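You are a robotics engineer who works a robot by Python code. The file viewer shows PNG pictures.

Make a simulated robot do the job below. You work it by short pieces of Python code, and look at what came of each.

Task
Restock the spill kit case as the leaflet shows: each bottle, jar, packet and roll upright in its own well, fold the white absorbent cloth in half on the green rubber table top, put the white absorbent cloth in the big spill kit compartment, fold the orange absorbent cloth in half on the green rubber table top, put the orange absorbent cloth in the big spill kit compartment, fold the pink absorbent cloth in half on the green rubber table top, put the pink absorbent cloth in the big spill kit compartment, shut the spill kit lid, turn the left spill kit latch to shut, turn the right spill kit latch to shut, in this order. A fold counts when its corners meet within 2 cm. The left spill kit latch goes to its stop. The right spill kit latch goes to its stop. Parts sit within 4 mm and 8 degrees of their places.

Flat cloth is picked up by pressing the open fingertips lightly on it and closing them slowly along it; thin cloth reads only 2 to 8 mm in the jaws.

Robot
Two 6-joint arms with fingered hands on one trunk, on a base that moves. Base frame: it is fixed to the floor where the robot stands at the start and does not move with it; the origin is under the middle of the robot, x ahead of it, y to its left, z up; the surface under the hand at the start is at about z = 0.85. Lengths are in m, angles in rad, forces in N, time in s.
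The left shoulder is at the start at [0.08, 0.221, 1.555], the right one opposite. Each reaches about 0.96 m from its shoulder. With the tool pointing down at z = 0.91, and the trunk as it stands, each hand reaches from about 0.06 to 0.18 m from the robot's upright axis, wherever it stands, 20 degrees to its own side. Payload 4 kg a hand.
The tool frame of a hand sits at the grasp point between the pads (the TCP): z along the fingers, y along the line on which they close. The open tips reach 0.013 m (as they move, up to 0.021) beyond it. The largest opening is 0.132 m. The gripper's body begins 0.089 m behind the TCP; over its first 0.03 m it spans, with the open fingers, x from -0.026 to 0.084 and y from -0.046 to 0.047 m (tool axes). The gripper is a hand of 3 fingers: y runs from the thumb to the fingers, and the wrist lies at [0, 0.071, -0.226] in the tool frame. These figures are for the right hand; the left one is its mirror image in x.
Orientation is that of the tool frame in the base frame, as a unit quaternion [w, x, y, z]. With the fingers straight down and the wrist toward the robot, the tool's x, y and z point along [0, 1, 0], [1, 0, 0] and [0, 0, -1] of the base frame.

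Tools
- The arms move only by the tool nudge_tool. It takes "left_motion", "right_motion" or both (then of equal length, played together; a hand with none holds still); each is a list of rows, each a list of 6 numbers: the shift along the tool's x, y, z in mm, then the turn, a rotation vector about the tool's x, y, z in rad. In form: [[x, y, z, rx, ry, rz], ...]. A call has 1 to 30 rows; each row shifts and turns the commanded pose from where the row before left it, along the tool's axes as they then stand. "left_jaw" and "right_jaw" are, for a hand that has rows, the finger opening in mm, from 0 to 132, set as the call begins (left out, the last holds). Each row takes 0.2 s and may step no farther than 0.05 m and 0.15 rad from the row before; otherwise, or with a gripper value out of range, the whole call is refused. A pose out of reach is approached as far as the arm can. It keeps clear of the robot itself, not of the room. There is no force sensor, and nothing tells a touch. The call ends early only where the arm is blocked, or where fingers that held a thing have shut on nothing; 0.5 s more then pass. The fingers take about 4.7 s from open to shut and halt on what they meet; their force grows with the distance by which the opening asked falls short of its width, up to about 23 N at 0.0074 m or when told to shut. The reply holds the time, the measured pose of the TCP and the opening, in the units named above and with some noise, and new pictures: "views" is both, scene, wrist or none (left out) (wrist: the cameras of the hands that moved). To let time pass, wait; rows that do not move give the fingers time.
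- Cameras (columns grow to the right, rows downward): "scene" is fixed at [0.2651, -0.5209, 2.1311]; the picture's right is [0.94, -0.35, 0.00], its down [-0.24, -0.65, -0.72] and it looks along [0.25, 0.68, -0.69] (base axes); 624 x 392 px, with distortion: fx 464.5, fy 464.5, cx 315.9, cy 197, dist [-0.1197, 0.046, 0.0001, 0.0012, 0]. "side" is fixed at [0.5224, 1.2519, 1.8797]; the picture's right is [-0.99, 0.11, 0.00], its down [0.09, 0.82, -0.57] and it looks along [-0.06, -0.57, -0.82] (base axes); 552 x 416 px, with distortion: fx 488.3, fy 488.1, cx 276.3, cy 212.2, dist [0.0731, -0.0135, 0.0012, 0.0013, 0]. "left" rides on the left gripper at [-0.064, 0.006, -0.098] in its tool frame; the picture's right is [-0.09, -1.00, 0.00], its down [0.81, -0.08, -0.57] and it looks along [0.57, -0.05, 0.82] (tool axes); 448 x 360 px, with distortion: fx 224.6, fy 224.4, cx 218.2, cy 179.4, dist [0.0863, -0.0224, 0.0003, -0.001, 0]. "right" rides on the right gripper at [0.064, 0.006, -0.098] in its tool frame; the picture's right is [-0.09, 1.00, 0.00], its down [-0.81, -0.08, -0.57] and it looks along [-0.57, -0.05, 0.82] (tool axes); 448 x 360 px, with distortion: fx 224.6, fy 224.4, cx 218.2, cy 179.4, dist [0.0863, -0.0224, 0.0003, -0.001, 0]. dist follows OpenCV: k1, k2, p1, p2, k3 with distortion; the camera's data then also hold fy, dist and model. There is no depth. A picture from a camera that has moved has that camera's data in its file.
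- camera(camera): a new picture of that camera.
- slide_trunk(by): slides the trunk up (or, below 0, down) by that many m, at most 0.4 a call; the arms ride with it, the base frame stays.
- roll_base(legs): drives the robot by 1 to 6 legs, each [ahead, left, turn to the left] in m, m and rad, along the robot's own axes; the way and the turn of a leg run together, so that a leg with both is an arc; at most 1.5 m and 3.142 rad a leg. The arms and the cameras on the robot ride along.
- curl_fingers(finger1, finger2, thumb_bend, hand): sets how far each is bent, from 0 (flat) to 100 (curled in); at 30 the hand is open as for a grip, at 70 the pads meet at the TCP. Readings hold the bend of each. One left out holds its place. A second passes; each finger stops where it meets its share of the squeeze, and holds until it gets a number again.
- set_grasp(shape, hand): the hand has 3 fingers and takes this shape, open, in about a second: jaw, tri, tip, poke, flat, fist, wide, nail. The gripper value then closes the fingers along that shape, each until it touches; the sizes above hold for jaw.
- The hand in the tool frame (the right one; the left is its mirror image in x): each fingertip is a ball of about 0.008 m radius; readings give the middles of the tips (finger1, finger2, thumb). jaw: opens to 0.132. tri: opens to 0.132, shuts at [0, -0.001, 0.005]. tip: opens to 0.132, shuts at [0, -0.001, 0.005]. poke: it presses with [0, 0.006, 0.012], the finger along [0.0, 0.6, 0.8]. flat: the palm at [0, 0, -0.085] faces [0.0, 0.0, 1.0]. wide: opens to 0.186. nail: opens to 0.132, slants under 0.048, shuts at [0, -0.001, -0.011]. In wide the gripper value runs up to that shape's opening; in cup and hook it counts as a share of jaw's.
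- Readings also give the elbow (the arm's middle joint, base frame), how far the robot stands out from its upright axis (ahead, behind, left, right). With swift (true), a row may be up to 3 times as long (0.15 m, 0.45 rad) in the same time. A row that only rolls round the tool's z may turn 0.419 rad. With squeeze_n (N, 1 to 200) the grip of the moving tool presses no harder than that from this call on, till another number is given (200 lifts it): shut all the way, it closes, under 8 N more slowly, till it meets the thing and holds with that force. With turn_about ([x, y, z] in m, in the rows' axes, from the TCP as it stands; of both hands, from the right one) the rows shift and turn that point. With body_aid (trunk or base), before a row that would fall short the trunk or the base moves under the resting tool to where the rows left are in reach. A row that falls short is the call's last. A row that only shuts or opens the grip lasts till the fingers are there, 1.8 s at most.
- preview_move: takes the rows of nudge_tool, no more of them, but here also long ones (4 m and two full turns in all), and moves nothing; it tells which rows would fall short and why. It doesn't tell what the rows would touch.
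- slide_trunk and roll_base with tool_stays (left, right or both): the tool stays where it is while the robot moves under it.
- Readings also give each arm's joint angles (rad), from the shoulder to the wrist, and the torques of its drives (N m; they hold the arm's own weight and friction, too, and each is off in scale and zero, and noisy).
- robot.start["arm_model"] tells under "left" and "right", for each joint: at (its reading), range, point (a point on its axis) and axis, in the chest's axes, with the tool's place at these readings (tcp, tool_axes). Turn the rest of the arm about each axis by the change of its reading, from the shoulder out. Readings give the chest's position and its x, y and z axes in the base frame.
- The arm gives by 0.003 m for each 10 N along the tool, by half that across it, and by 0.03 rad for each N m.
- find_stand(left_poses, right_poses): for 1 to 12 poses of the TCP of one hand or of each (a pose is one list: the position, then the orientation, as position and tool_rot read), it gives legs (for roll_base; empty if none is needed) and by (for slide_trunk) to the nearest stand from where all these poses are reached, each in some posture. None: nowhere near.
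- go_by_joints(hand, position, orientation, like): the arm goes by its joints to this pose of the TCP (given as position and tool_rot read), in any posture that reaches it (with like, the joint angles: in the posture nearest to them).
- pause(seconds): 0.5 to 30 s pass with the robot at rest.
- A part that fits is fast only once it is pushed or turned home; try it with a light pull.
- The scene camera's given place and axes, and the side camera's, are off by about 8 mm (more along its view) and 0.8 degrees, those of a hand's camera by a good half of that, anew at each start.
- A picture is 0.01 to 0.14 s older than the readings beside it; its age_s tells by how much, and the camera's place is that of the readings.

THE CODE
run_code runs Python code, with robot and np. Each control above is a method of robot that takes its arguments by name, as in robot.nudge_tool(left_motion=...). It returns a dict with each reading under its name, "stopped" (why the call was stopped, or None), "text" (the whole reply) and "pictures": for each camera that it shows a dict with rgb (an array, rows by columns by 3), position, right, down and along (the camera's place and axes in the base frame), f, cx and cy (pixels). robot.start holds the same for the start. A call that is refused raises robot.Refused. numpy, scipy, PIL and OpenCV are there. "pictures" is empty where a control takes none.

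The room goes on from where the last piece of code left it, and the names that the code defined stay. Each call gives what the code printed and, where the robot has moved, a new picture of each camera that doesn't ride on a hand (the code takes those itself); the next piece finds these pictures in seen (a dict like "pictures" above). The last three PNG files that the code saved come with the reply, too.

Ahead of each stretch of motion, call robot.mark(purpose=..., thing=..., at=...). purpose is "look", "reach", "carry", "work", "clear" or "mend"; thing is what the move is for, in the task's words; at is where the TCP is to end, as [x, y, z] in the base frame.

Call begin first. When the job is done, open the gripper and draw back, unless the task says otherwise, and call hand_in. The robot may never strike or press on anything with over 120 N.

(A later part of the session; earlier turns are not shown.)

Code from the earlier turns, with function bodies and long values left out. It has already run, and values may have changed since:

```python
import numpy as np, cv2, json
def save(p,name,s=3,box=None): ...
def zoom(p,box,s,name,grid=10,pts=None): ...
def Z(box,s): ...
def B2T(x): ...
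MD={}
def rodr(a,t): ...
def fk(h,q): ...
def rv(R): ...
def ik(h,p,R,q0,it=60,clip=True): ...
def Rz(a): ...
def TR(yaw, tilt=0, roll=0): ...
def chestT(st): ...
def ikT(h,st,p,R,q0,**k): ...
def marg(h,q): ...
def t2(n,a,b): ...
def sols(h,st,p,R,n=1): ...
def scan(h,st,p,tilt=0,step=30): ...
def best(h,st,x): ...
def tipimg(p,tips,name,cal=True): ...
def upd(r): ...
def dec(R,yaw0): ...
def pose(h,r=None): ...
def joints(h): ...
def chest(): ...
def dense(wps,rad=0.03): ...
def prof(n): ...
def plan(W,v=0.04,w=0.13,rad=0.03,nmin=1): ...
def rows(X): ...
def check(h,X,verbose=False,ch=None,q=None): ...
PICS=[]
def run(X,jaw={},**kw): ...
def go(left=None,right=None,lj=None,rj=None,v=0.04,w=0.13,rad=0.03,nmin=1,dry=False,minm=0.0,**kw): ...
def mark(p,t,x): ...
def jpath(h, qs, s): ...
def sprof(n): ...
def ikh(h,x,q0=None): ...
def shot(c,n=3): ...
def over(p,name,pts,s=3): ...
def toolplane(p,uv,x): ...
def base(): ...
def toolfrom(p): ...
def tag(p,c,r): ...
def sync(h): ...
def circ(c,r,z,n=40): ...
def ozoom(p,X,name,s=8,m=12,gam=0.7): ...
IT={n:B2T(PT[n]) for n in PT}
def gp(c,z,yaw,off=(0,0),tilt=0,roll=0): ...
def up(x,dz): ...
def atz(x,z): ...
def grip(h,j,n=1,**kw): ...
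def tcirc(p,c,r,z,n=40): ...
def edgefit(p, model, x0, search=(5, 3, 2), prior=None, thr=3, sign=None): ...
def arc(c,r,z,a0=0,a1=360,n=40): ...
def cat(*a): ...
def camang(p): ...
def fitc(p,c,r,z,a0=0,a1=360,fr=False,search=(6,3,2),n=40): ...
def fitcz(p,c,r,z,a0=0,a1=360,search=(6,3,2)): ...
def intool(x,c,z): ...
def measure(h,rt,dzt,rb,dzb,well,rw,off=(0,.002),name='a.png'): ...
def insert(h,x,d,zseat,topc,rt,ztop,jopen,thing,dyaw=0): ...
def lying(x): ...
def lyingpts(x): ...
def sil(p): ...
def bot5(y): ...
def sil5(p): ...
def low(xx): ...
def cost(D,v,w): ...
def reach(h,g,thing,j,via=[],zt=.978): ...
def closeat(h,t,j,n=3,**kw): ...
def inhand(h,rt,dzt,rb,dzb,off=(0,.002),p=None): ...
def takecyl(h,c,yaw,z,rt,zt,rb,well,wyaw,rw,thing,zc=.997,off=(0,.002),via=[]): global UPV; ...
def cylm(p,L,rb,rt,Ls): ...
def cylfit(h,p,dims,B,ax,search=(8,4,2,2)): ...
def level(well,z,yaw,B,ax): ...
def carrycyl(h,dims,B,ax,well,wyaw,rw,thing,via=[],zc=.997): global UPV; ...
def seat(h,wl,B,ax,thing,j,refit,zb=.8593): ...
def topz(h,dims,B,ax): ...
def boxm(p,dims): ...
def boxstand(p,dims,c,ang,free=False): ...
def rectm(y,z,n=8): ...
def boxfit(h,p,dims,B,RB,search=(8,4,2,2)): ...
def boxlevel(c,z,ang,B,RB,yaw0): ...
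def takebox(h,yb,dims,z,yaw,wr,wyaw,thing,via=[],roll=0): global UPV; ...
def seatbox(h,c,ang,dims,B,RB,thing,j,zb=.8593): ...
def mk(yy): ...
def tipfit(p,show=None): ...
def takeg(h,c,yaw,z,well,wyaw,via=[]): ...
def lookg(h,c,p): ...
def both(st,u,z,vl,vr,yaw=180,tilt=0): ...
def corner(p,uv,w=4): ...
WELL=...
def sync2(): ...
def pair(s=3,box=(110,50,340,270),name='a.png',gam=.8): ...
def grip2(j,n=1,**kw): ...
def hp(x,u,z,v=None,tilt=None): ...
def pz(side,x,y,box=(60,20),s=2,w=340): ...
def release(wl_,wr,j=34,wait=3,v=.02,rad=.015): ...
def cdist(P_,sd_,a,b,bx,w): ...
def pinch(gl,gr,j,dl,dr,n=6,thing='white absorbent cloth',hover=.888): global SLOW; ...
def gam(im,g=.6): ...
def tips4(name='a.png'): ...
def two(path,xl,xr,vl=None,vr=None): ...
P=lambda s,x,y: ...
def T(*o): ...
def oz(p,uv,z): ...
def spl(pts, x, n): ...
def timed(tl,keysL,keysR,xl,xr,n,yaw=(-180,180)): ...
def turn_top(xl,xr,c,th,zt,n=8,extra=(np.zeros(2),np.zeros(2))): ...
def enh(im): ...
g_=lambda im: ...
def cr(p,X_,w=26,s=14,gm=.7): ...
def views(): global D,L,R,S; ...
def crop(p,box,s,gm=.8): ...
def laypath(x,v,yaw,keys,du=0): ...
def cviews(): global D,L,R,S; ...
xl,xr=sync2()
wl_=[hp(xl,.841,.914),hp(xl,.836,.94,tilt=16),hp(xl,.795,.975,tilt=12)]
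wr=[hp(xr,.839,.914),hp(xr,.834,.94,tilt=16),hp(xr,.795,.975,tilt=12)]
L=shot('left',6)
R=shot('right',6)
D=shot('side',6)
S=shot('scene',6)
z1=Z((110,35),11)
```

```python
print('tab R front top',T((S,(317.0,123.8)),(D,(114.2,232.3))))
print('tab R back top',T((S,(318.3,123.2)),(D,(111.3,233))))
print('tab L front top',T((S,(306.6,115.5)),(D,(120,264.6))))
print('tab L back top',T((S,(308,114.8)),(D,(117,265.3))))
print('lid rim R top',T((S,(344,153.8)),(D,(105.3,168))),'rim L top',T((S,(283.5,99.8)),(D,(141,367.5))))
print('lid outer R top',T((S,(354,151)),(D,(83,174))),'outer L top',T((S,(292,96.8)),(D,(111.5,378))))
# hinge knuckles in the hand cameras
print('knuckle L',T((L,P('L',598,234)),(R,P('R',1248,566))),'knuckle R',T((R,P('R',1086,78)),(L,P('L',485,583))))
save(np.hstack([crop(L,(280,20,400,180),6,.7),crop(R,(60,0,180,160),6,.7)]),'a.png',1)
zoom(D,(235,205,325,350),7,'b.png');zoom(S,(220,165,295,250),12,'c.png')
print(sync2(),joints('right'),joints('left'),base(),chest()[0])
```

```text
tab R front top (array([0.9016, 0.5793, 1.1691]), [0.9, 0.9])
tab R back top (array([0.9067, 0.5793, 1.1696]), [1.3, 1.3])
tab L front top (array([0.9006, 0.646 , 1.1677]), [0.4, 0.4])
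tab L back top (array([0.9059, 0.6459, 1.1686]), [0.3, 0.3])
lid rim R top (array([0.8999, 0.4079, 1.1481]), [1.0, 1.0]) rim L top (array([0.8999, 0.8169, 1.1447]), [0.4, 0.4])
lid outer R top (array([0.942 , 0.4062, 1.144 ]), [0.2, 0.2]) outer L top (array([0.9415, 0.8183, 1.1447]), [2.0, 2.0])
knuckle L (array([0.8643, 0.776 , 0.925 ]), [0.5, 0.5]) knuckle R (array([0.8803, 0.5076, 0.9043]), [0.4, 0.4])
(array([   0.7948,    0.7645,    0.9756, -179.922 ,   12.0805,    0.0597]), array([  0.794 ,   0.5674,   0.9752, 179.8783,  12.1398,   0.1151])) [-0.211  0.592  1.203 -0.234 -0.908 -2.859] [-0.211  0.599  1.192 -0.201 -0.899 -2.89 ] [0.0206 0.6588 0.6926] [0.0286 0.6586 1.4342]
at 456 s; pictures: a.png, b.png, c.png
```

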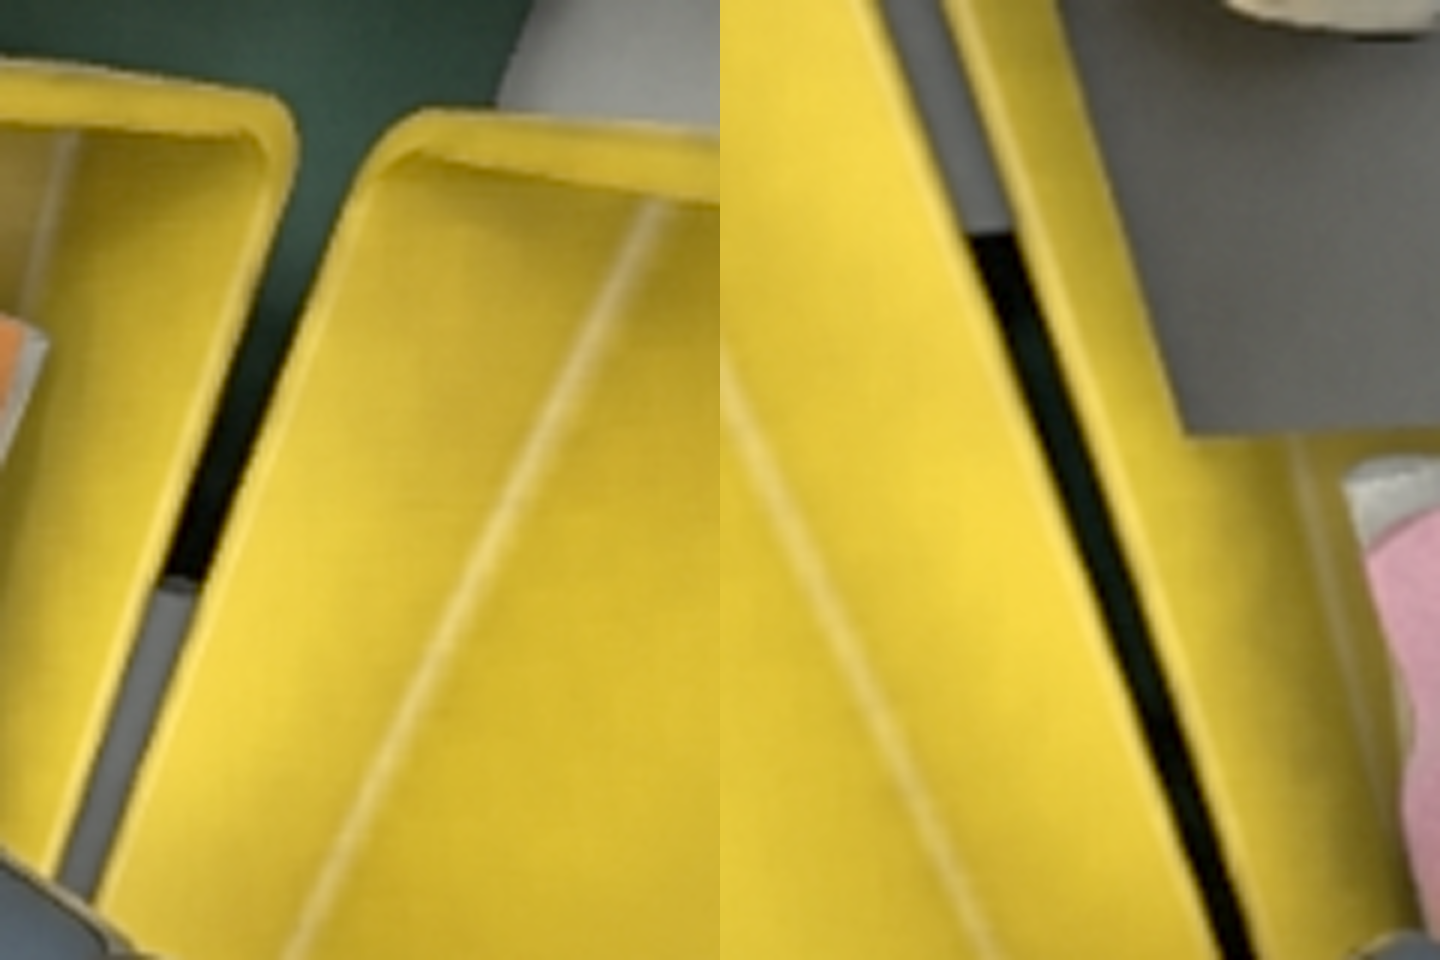

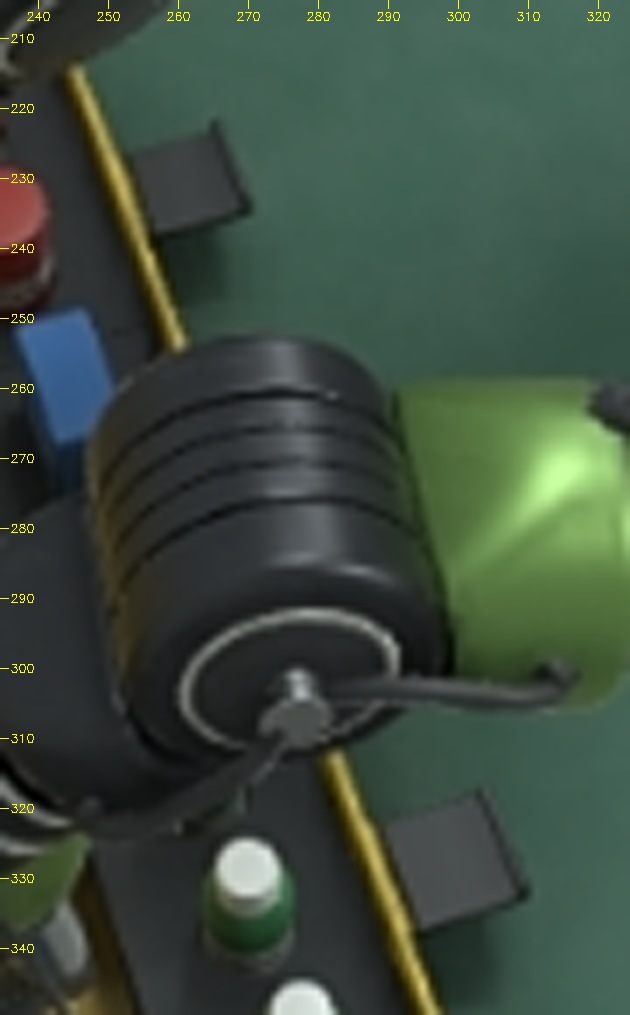

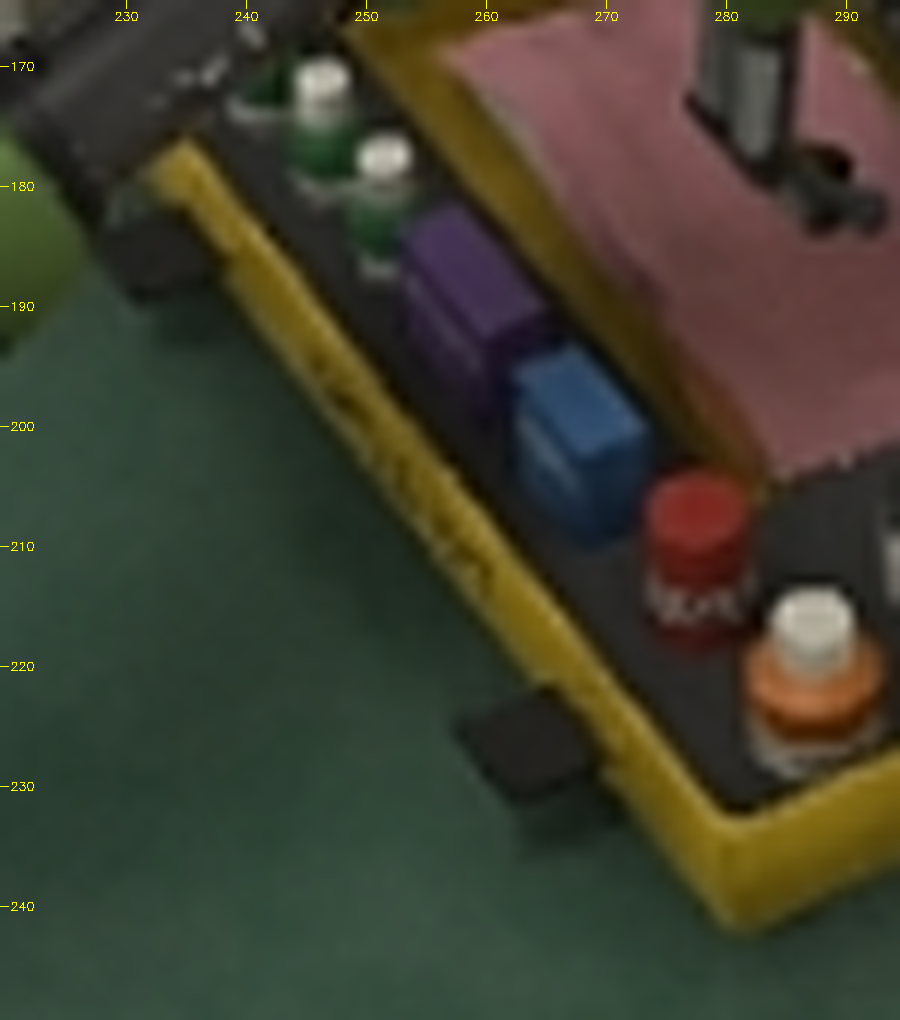

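```python
zoom(S,(315,45,425,145),8,'a.png');zoom(D,(0,0,70,200),5,'b.png')
HG=np.array([.880,.901])
def tips(x,j):
    Rm=TR(*x[3:]);return x[:3]+Rm@np.array([0,j/2000+.0075,.005]),x[:3]+Rm@np.array([0,-j/2000-.0088,.004])
def lidpose(th,tilt,r,w,v=.612,j=12):
    t=np.radians(th);er=np.array([-np.cos(t),np.sin(t)]);ew=np.array([np.sin(t),np.cos(t)])
    m=HG+r*er+w*ew;x=np.array([0,v,0,180,tilt,0.]);f,tb=tips(x,j);c=(f+tb)/2
    x[0]=m[0]-c[0];x[2]=m[1]-c[2];return x
def tl(th): return np.interp(th,[0,30,60,94.7],[66,53,41,33])
arc=np.array([lidpose(th,tl(th),np.interp(th,[0,60,94.7],[.262,.260,.2565]),.0023) for th in np.linspace(94.7,0,20)])
xl,xr=sync2()
pre=lidpose(94.7,33,.279,0.0,j=22)
app=plan({'right':[np.array([.80,.585,1.07,180,20,0]),np.array([.835,.61,1.18,180,30,0]),pre+[-.018,0,.012,0,0,0],pre]},v=.04,rad=.04)['right']
print(check('right',np.vstack([app,arc]),True))
```

```text
0 [  0.794    0.5674   0.9752 179.8783  12.1398   0.1151] [-0.2156  0.5999  1.185  -0.2357 -0.9009 -2.854 ] 0.0001
1 [  0.795    0.5702   0.9904 179.8978  13.3991   0.0966] [-0.2216  0.5961  1.2283 -0.2415 -0.9194 -2.8542] 0.0
2 [  0.7969   0.5759   1.0208 179.9368  15.9179   0.0598] [-0.2336  0.5935  1.3062 -0.2539 -0.9527 -2.8547] 0.0
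3 [  0.8004   0.5831   1.0586 179.9798  19.0902   0.0191] [-0.2485  0.6015  1.3835 -0.271  -0.9854 -2.8551] 0.0
4 [  0.8083   0.5909   1.0956 179.9991  22.3357   0.0009] [-0.2628  0.6274  1.4264 -0.2914 -1.0005 -2.853 ] 0.0
5 [  0.8196   0.599    1.1317 180.      25.6098   0.    ] [-0.276   0.666   1.4422 -0.314  -1.0012 -2.8486] 0.0
6 [  0.8336   0.6069   1.1668 180.      28.91     0.    ] [-0.287   0.7133  1.4362 -0.337  -0.9882 -2.8429] 0.0
7 [  0.8637   0.6112   1.1888 180.      31.8311   0.    ] [-0.2831  0.7874  1.3364 -0.3579 -0.9143 -2.825 ] 0.0
8 [  0.8902   0.612    1.1889 180.      32.9972   0.    ] [-0.2735  0.8462  1.2109 -0.3752 -0.8297 -2.7984] 0.0
9 [  0.8999   0.612    1.1825 180.      33.       0.    ] [-0.2692  0.867   1.1502 -0.384  -0.7913 -2.783 ] 0.0
10 [  0.9003   0.612    1.1599 180.      33.       0.    ] [-0.2689  0.8454  1.1232 -0.4029 -0.7462 -2.7565] 0.0
11 [  0.878    0.612    1.1614 180.      34.1491   0.    ] [-0.2804  0.7694  1.2614 -0.403  -0.7889 -2.7701] 0.0
12 [  0.8555   0.612    1.1609 180.      35.2982   0.    ] [-0.2928  0.6981  1.3818 -0.4099 -0.8197 -2.776 ] 0.0
13 [  0.8331   0.612    1.1585 180.      36.4473   0.    ] [-0.3062  0.6291  1.4882 -0.4222 -0.8399 -2.7756] 0.0
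14 [  0.811    0.612    1.1542 180.      37.5964   0.    ] [-0.3206  0.5612  1.5825 -0.4396 -0.8502 -2.7691] 0.0
15 [  0.7893   0.612    1.1479 180.      38.7455   0.    ] [-0.336   0.4938  1.6655 -0.4622 -0.8512 -2.7562] 0.0
16 [  0.7682   0.612    1.1398 180.      39.8946   0.    ] [-0.3523  0.4264  1.7375 -0.4903 -0.8429 -2.7361] 0.0
17 [  0.7478   0.612    1.1299 180.      41.0758   0.    ] [-0.3696  0.3587  1.7984 -0.5256 -0.8253 -2.7071] 0.0
18 [  0.7285   0.612    1.1178 180.      43.0695   0.    ] [-0.3889  0.2844  1.8479 -0.5835 -0.7815 -2.6549] 0.0
19 [  0.7102   0.612    1.1042 180.      45.0632   0.    ] [-0.4088  0.2119  1.8833 -0.6566 -0.731  -2.5849] 0.0
20 [  0.6932   0.612    1.089  180.      47.0568   0.    ] [-0.4292  0.1426  1.9042 -0.7498 -0.6769 -2.4922] 0.0
21 [  0.6776   0.612    1.0723 180.      49.0505   0.    ] [-0.4496  0.078   1.9102 -0.8687 -0.6233 -2.3712] 0.0
22 [  0.6635   0.612    1.0544 180.      51.0442   0.    ] [-0.4697  0.0199  1.901  -1.0184 -0.5757 -2.217 ] 0.0001
23 [  0.6509   0.612    1.0353 180.      53.0411   0.    ] [-0.4891 -0.0301  1.8768 -1.2004 -0.5407 -2.0281] 0.0001
24 [  0.6401   0.612    1.0152 180.      55.2009   0.    ] [-0.5075 -0.0711  1.8362 -1.4167 -0.524  -1.803 ] 0.0001
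25 [  0.631    0.612    0.9942 180.      57.3607   0.    ] [-0.524  -0.1009  1.7804 -1.6418 -0.5325 -1.5673] 0.0
26 [  0.6237   0.612    0.9724 180.      59.5205   0.    ] [-0.538  -0.1186  1.7094 -1.8533 -0.5665 -1.3435] 0.0
27 [  0.6184   0.612    0.9501 180.      61.6804   0.    ] [-0.5491 -0.1235  1.6232 -2.0366 -0.6225 -1.1462] 0.0001
28 [  0.615    0.612    0.9274 180.      63.8402   0.    ] [-0.5569 -0.1151  1.5211 -2.1883 -0.696  -0.9788] 0.0
29 [  0.6136   0.612    0.9045 180.      66.       0.    ] [-0.561  -0.0927  1.4014 -2.3119 -0.7836 -0.8377] 0.0
((0.147, 3, 5), 0.0001, 0.24, array([-0.561 , -0.0927,  1.4014, -2.3119, -0.7836, -0.8377]))
at 456 s; pictures: a.png, b.png
```

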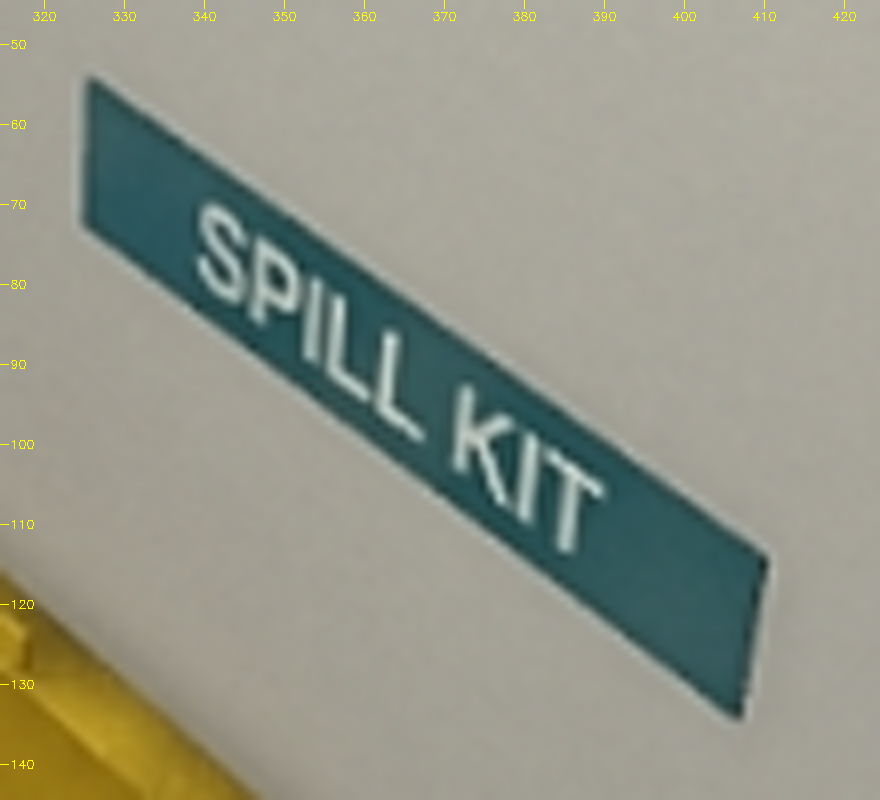

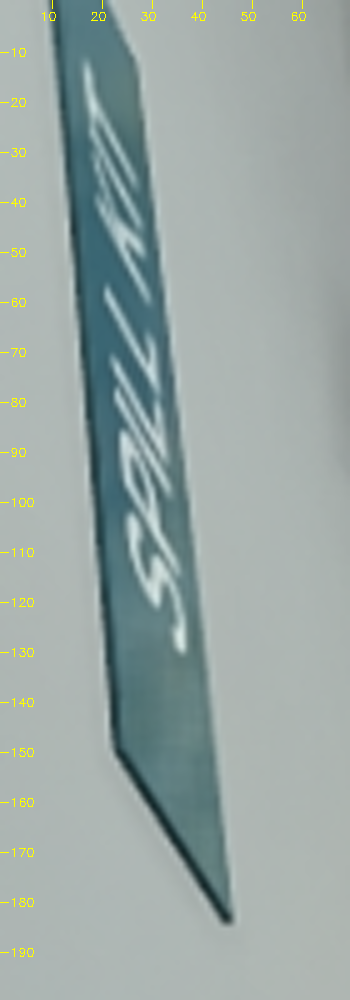

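```python
print(T((S,(325.5,54)),(D,(23,149))),T((S,(324.8,72.5)),(D,(46,183.5))),T((S,(407,134.7)),(D,(27,12))))
print('latch L',T((D,(303.2,317.6)),(S,(231.3,189.5))),'latch R',T((D,(265.7,221.7)),(S,(262.5,231.7))),T((D,(270.8,234.3)),(S,(257.5,225.8))))
for uv in((303.2,317.6),(310.3,331.8),(289.5,322.3),(294.3,337.6),(265.7,221.7),(270.8,234.3),(253.5,227.3),(257.3,238.5)):print(uv,oz(D,uv,.887),oz(D,uv,.894))
sb=np.array([.555,.735,.975,-180,48,0])
wl_=[np.array([.755,.762,1.025,-180,20,0]),np.array([.62,.745,1.035,-180,38,0]),sb]
Xl=plan({'left':wl_},v=.04,rad=.04)['left'];print(check('left',Xl,True))
for x in Xl:print(np.round(np.r_[tips(x,105)],3))
```

```text
(array([0.9476, 0.6032, 1.4197]), [0.5, 0.5]) (array([0.9467, 0.6035, 1.3508]), [0.8, 0.8]) (array([0.9481, 0.1829, 1.3501]), [1.3, 1.3])
latch L (array([0.5955, 0.723 , 0.8856]), [0.5, 0.5]) latch R (array([0.5942, 0.46  , 0.8859]), [0.6, 0.6]) (array([0.5935, 0.4974, 0.8833]), [0.5, 0.5])
(303.2, 317.6) [0.5953 0.7237 0.887 ] [0.5966 0.7264 0.894 ]
(310.3, 331.8) [0.5924 0.7581 0.887 ] [0.5937 0.7606 0.894 ]
(289.5, 322.3) [0.6267 0.7242 0.887 ] [0.6278 0.7269 0.894 ]
(294.3, 337.6) [0.6286 0.759  0.887 ] [0.6297 0.7615 0.894 ]
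(265.7, 221.7) [0.5939 0.461  0.887 ] [0.5952 0.4655 0.894 ]
(270.8, 234.3) [0.5937 0.4998 0.887 ] [0.595  0.5041 0.894 ]
(253.5, 227.3) [0.6271 0.4669 0.887 ] [0.6282 0.4714 0.894 ]
(257.3, 238.5) [0.6281 0.5006 0.887 ] [0.6292 0.5048 0.894 ]
0 [   0.7948    0.7645    0.9756 -179.922    12.0805    0.0597] [-0.2058  0.6073  1.1728 -0.1956 -0.8884 -2.8944] 0.0001
1 [   0.785     0.7639    0.9878 -179.9412   14.0308    0.045 ] [-0.2125  0.5601  1.2766 -0.2038 -0.9121 -2.8944] 0.0
2 [   0.7643    0.7625    1.011  -179.9777   18.0178    0.0171] [-0.2279  0.4735  1.4613 -0.2248 -0.9436 -2.8907] 0.0
3 [   0.7291    0.7587    1.0265 -179.9993   23.4344    0.0006] [-0.2586  0.3432  1.6691 -0.2734 -0.9344 -2.8628] 0.0001
4 [   0.6904    0.7539    1.0298 -180.       28.6091    0.    ] [-0.2997  0.2056  1.83   -0.3478 -0.8817 -2.806 ] 0.0001
5 [   0.6518    0.749     1.0326 -180.       33.767     0.    ] [-0.3503  0.0713  1.9605 -0.4531 -0.8122 -2.7189] 0.0001
6 [   0.6142    0.744     1.0249 -180.       38.9926    0.    ] [-0.4131 -0.0665  2.0376 -0.6278 -0.7094 -2.5559] 0.0
7 [   0.5835    0.7394    1.0013 -180.       43.61      0.    ] [-0.4784 -0.1842  2.0332 -0.9062 -0.603  -2.2737] 0.0
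8 [   0.5636    0.7363    0.9829 -180.       46.683     0.    ] [-0.5287 -0.2516  2.0049 -1.1621 -0.5669 -2.0107] 0.0
9 [   0.555    0.735    0.975 -180.      48.       0.   ] [-0.5522 -0.277   1.9884 -1.28   -0.5658 -1.889 ] 0.0
((0.108, 1, 5), 0.0001, 0.28, array([-0.5522, -0.277 ,  1.9884, -1.28  , -0.5658, -1.889 ]))
[0.737 0.764 0.958 0.856 0.765 0.985]
[0.728 0.764 0.968 0.845 0.764 0.999]
[0.709 0.762 0.988 0.824 0.762 1.026]
[0.676 0.759 0.998 0.787 0.759 1.047]
[0.64  0.754 0.997 0.746 0.754 1.056]
[0.605 0.749 0.995 0.705 0.749 1.063]
[0.571 0.744 0.983 0.664 0.744 1.06 ]
[0.544 0.739 0.956 0.631 0.739 1.041]
[0.526 0.736 0.936 0.609 0.736 1.025]
[0.519 0.735 0.927 0.599 0.735 1.018]
at 456 s; pictures: none, as the robot has not moved
```

```python
SLOW=None;xl,xr=sync2()
mark('reach','spill kit lid',pre)
wr=[np.array([.80,.585,1.07,180,20,0]),np.array([.835,.61,1.18,180,30,0]),pre+[-.018,0,.010,0,0,0],pre]
sb=np.array([.555,.741,.975,-180,48,0]);wl_=[np.array([.755,.762,1.025,-180,20,0]),np.array([.62,.748,1.035,-180,38,0]),sb]
r=go(left=wl_,right=wr,lj=105,rj=22,v=.028,rad=.04)
L,R=pair(box=(10,0,448,360),s=2)
S=shot('scene',3);D=shot('side',3)
zoom(S,(270,70,350,150),11,'b.png');zoom(D,(80,200,180,300),9,'c.png')
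print(tips(pose('right'),22))
```

```text
left n 12 at [   0.5552    0.7411    0.9747 -179.9525   47.8214    0.2791] err mm [ 0.2  0.1 -0.3] open 0.1053 t 459.9
right n 12 at [  0.9009   0.6127   1.1824 180.0858  33.0589   0.207 ] err mm [ 1.   0.7 -0.1] open 0.0218 t 459.9
(array([0.8881, 0.6127, 1.1681]), array([0.9196, 0.6128, 1.1898]))
at 460 s; pictures: scene, side, a.png, b.png, c.png
```

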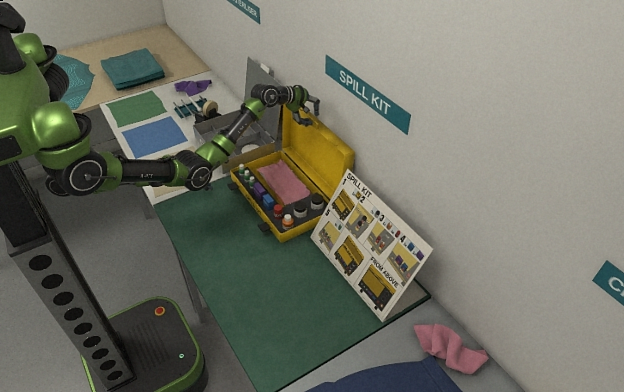

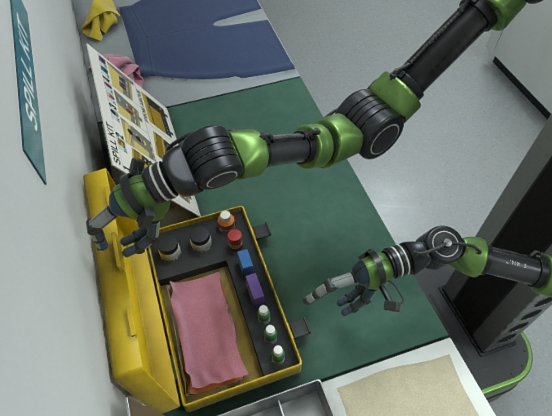

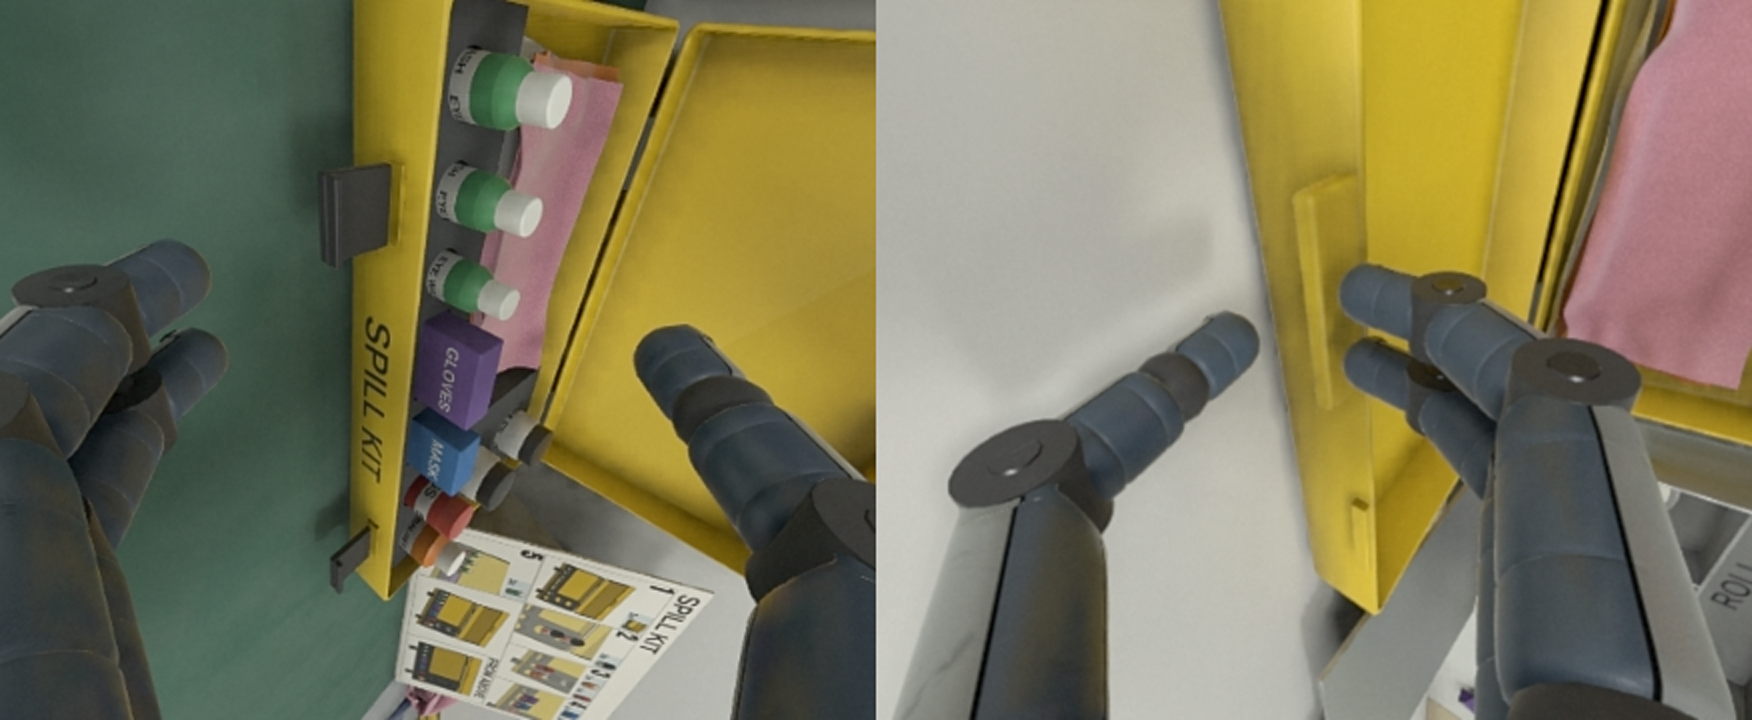

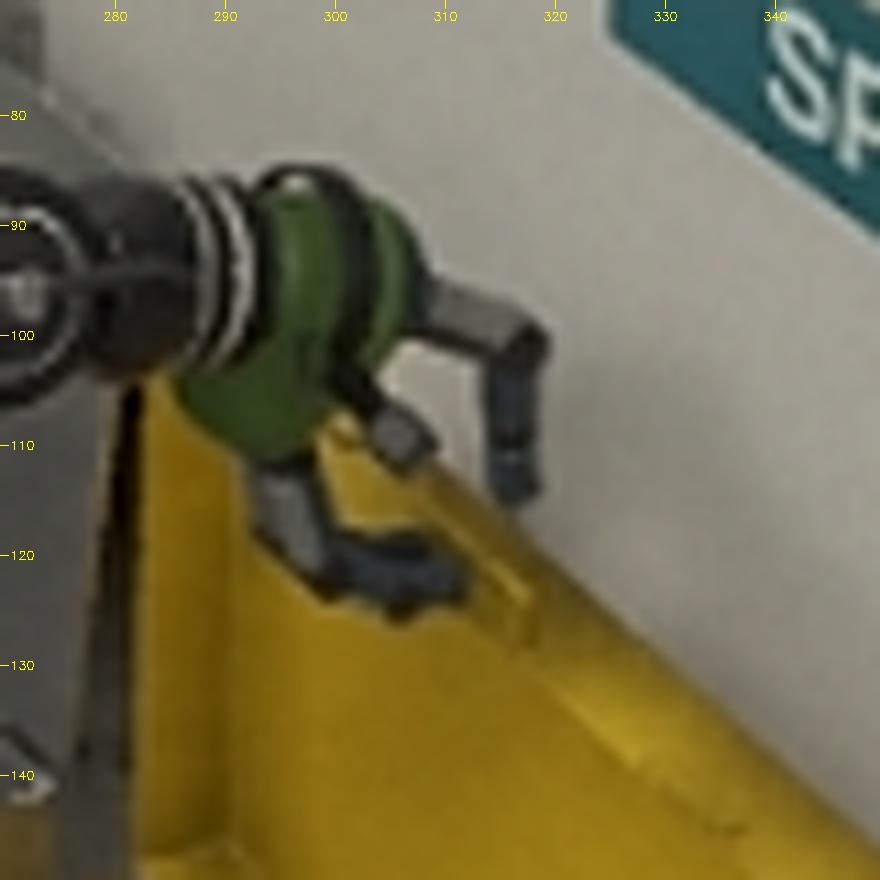

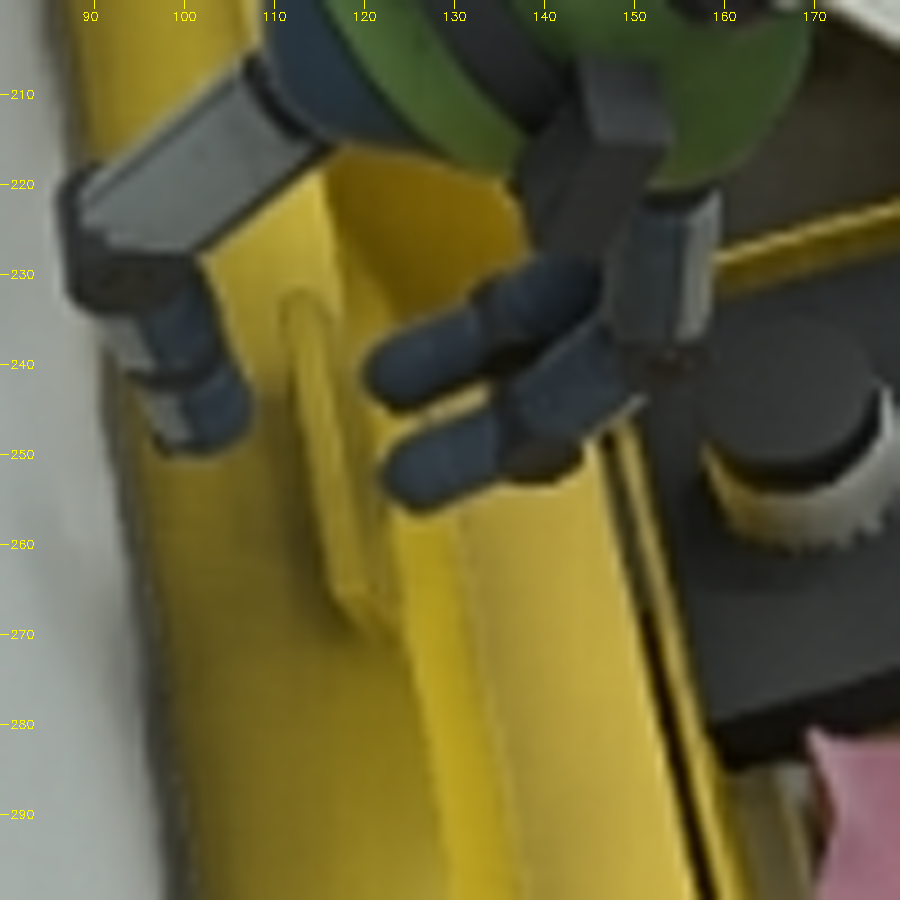

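```python
L=shot('left',5);R=shot('right',5);D=shot('side',5);S=shot('scene',5)
print('tab R front top',T((R,P('R',1308,193)),(D,(114.2,232.3))),'tab L front top',T((R,P('R',1332,405)),(D,(120,264.6))))
print('tab R base',oz(R,P('R',1354,174),1.146))
zoom(D,(135,195,320,416),5,'a.png')
save(crop(L,(200,0,330,300),4,.8),'b.png',1)
zoom(S,(220,140,340,250),8,'c.png')
print(IT);print(WELL)
```

```text
tab R front top (array([0.9018, 0.578 , 1.1674]), [0.8, 0.8]) tab L front top (array([0.9008, 0.646 , 1.1679]), [0.1, 0.1])
tab R base [0.9016 0.5786 1.146 ]
{'F_c': array([0.7146, 0.5315, 0.8856]), 'F_g1': array([0.6758, 0.6965, 0.8857]), 'F_g2': array([0.6759, 0.7413, 0.8857]), 'F_g3': array([0.6754, 0.7865, 0.8857]), 'F_j1': array([0.7587, 0.4686, 0.8857]), 'F_j2': array([0.8328, 0.4683, 0.8857]), 'F_org': array([0.6867, 0.4394, 0.8857]), 'F_red': array([0.6815, 0.4994, 0.8857]), 'T_oFL': array([0.5834, 0.5135, 0.8516]), 'T_oFR': array([0.5737, 0.2634, 0.8517]), 'T_oNL': array([0.3323, 0.5273, 0.8517]), 'T_oNR': array([0.3215, 0.2765, 0.8517]), 'T_pFL': array([0.5816, 0.2197, 0.8518]), 'T_pFR': array([ 0.5804, -0.0301,  0.8517]), 'T_pNL': array([0.3275, 0.2212, 0.8518]), 'T_pNR': array([ 0.329 , -0.0277,  0.8517]), 'T_wFL': array([0.5779, 0.8157, 0.8519]), 'T_wFR': array([0.5779, 0.565 , 0.8516]), 'T_wNL': array([0.326 , 0.8171, 0.8518]), 'T_wNR': array([0.3267, 0.5679, 0.8517]), 'bl0': array([0.7208, 0.0051, 0.919 ]), 'bl1': array([ 0.6845, -0.0224,  0.9185]), 'bl2': array([ 0.6702, -0.0063,  0.9172]), 'bl3': array([0.7074, 0.0221, 0.9178]), 'gA': array([0.5009, 0.2436, 0.9233]), 'gB': array([0.7019, 0.2688, 0.9226]), 'gC': array([0.6221, 0.3669, 0.9234]), 'jar1': array([0.6209, 0.2017, 0.9188]), 'jar2': array([0.6408, 0.0695, 0.9176]), 'org': array([0.6329, 0.1314, 0.9247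]), 'pu0': array([0.7192, 0.3293, 0.9189]), 'pu1': array([0.6606, 0.3414, 0.9191]), 'pu2': array([0.6685, 0.3605, 0.9218]), 'pu3': array([0.7231, 0.3509, 0.9191]), 'red': array([0.604 , 0.2897, 0.9228]), 'K_right0': array([ 0.6377, -0.0727,  0.9811]), 'K_right1': array([ 0.6327, -0.0966,  0.9823]), 'K_right2': array([ 0.4901, -0.0528,  0.9827]), 'K_left0': array([0.4793, 0.6411, 1.0163]), 'K_left1': array([0.484 , 0.6648, 1.016 ]), 'K_left2': array([0.3365, 0.6848, 1.0176])}
{'j1': (array([0.7587, 0.4686, 0.8857]), 0.0223, 0.9275), 'j2': (array([0.8328, 0.4683, 0.8857]), 0.0223, 0.9275), 'org': (array([0.6867, 0.4394, 0.8857]), 0.0118, 0.9345), 'red': (array([0.6815, 0.4994, 0.8857]), 0.016, 0.931), 'g1': (array([0.6758, 0.6965, 0.8857]), 0.0092, 0.9305), 'g2': (array([0.6759, 0.7413, 0.8857]), 0.0092, 0.9305), 'g3': (array([0.6754, 0.7865, 0.8857]), 0.0092, 0.9305)}
at 460 s; pictures: a.png, b.png, c.png
```

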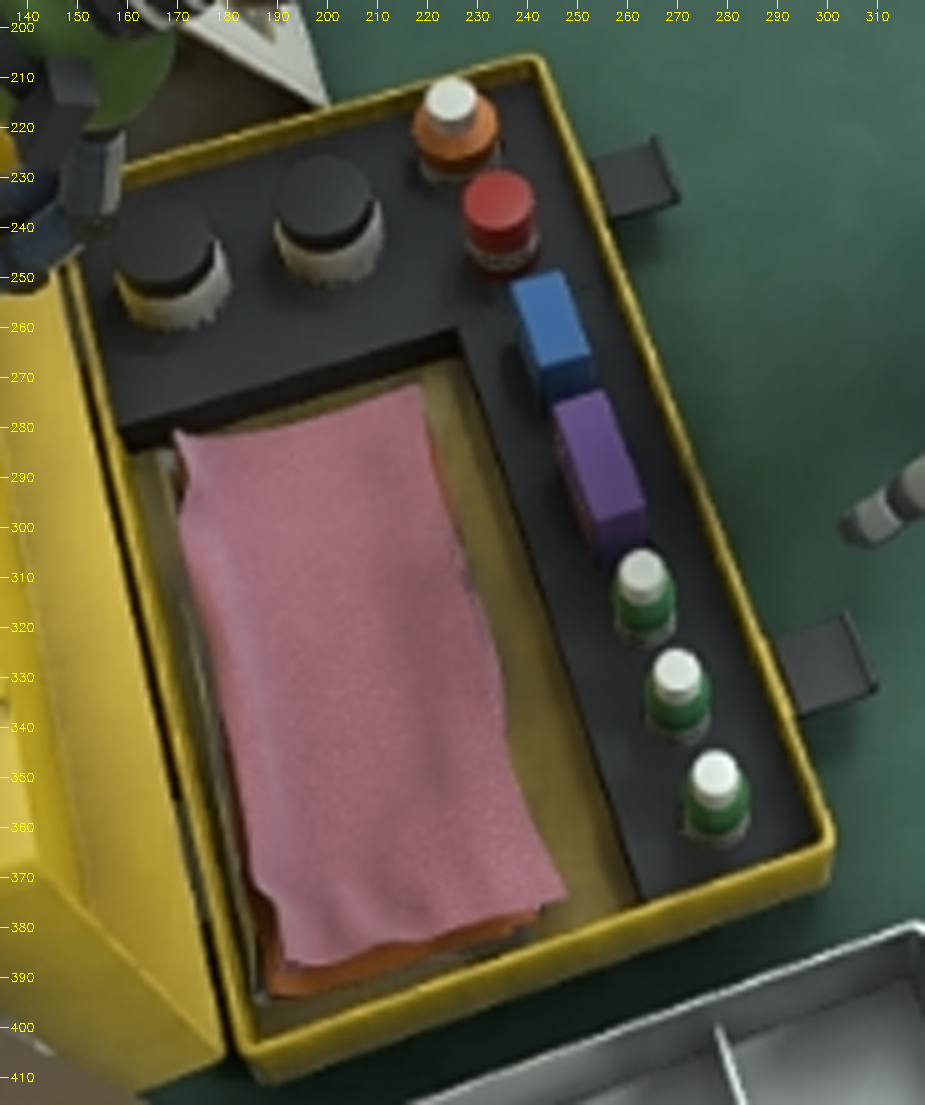

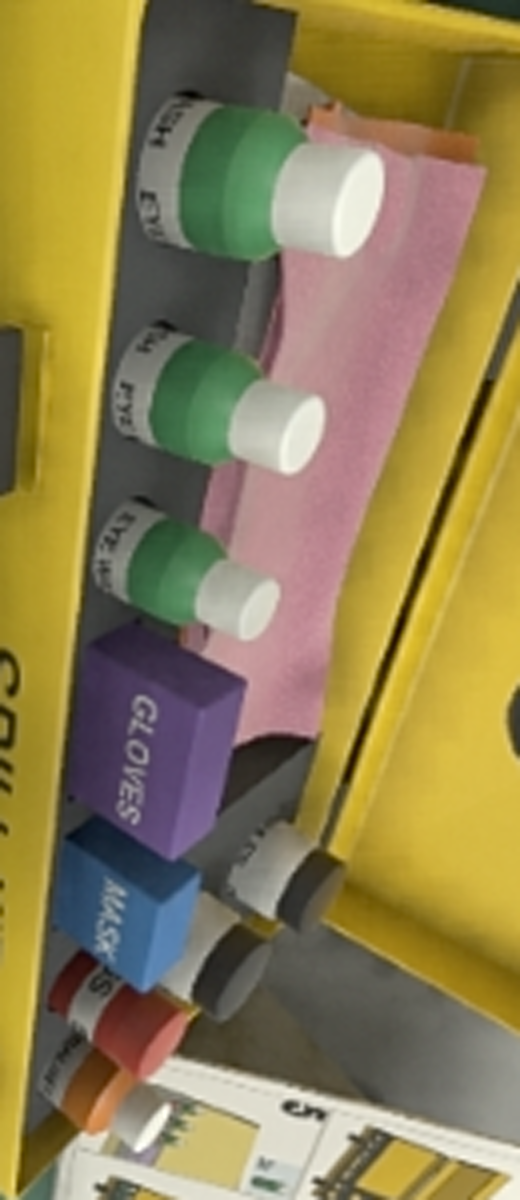

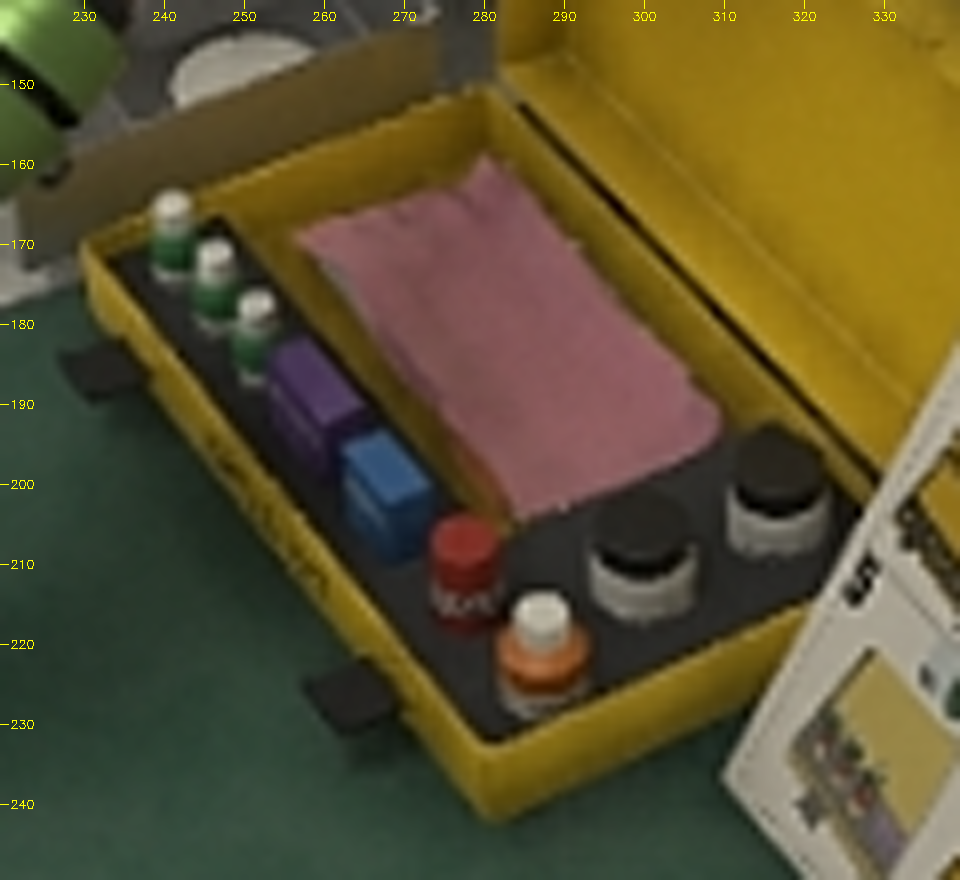

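```python
idx=[(i,p.get('cam',p.get('name')),np.round(B2T(p['position']),3)) for i,p in enumerate(PICS)][-26:]
for a in idx:print(a)
```

```text
(346, 'scene', array([ 0.145, -0.566,  2.131]))
(347, 'side', array([0.783, 1.108, 1.88 ]))
(348, 'scene', array([ 0.145, -0.566,  2.131]))
(349, 'side', array([0.783, 1.108, 1.88 ]))
(350, 'left', array([0.803, 0.828, 0.992]))
(351, 'right', array([0.8  , 0.503, 0.992]))
(352, 'side', array([0.783, 1.108, 1.88 ]))
(353, 'scene', array([ 0.145, -0.566,  2.131]))
(354, 'left', array([0.803, 0.828, 0.992]))
(355, 'right', array([0.8  , 0.503, 0.992]))
(356, 'scene', array([ 0.145, -0.566,  2.131]))
(357, 'side', array([0.783, 1.108, 1.88 ]))
(358, 'left', array([0.768, 0.829, 1.071]))
(359, 'right', array([0.767, 0.503, 1.071]))
(360, 'left', array([0.768, 0.829, 1.071]))
(361, 'right', array([0.767, 0.503, 1.071]))
(362, 'side', array([0.783, 1.108, 1.88 ]))
(363, 'scene', array([ 0.145, -0.566,  2.131]))
(364, 'left', array([0.479, 0.806, 1.037]))
(365, 'right', array([0.841, 0.549, 1.262]))
(366, 'scene', array([ 0.145, -0.566,  2.131]))
(367, 'side', array([0.783, 1.108, 1.88 ]))
(368, 'left', array([0.479, 0.806, 1.037]))
(369, 'right', array([0.841, 0.549, 1.262]))
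(370, 'side', array([0.783, 1.108, 1.88 ]))
(371, 'scene', array([ 0.145, -0.566,  2.131]))
at 460 s; pictures: none, as the robot has not moved
```

```python
def lab(p,box,sx,sy):
    im=p['rgb'][box[1]:box[3],box[0]:box[2]].astype(float);im=(im-im.min())/(im.max()-im.min())
    return cv2.resize((255*im**.9).astype(np.uint8),None,fx=sx,fy=sy,interpolation=cv2.INTER_CUBIC)
a=lab(PICS[355],(188,100,448,130),6,14);b=lab(PICS[361],(150,70,320,95),9.18,14)
save(np.vstack([a[:,:1560],b[:,:1560]]),'a.png',1)
save(lab(PICS[368],(235,95,285,200),10,10),'b.png',1)
save(lab(PICS[369],(325,0,448,200),5,5),'c.png',1)
for x in(380,400,420,439,447):print(x,oz(PICS[355],(x,120),.872))
```

```text
380 [0.7599 0.5477 0.872 ]
400 [0.7525 0.5477 0.872 ]
420 [0.7455 0.5476 0.872 ]
439 [0.7391 0.5476 0.872 ]
447 [0.7365 0.5476 0.872 ]
at 460 s; pictures: a.png, b.png, c.png
```

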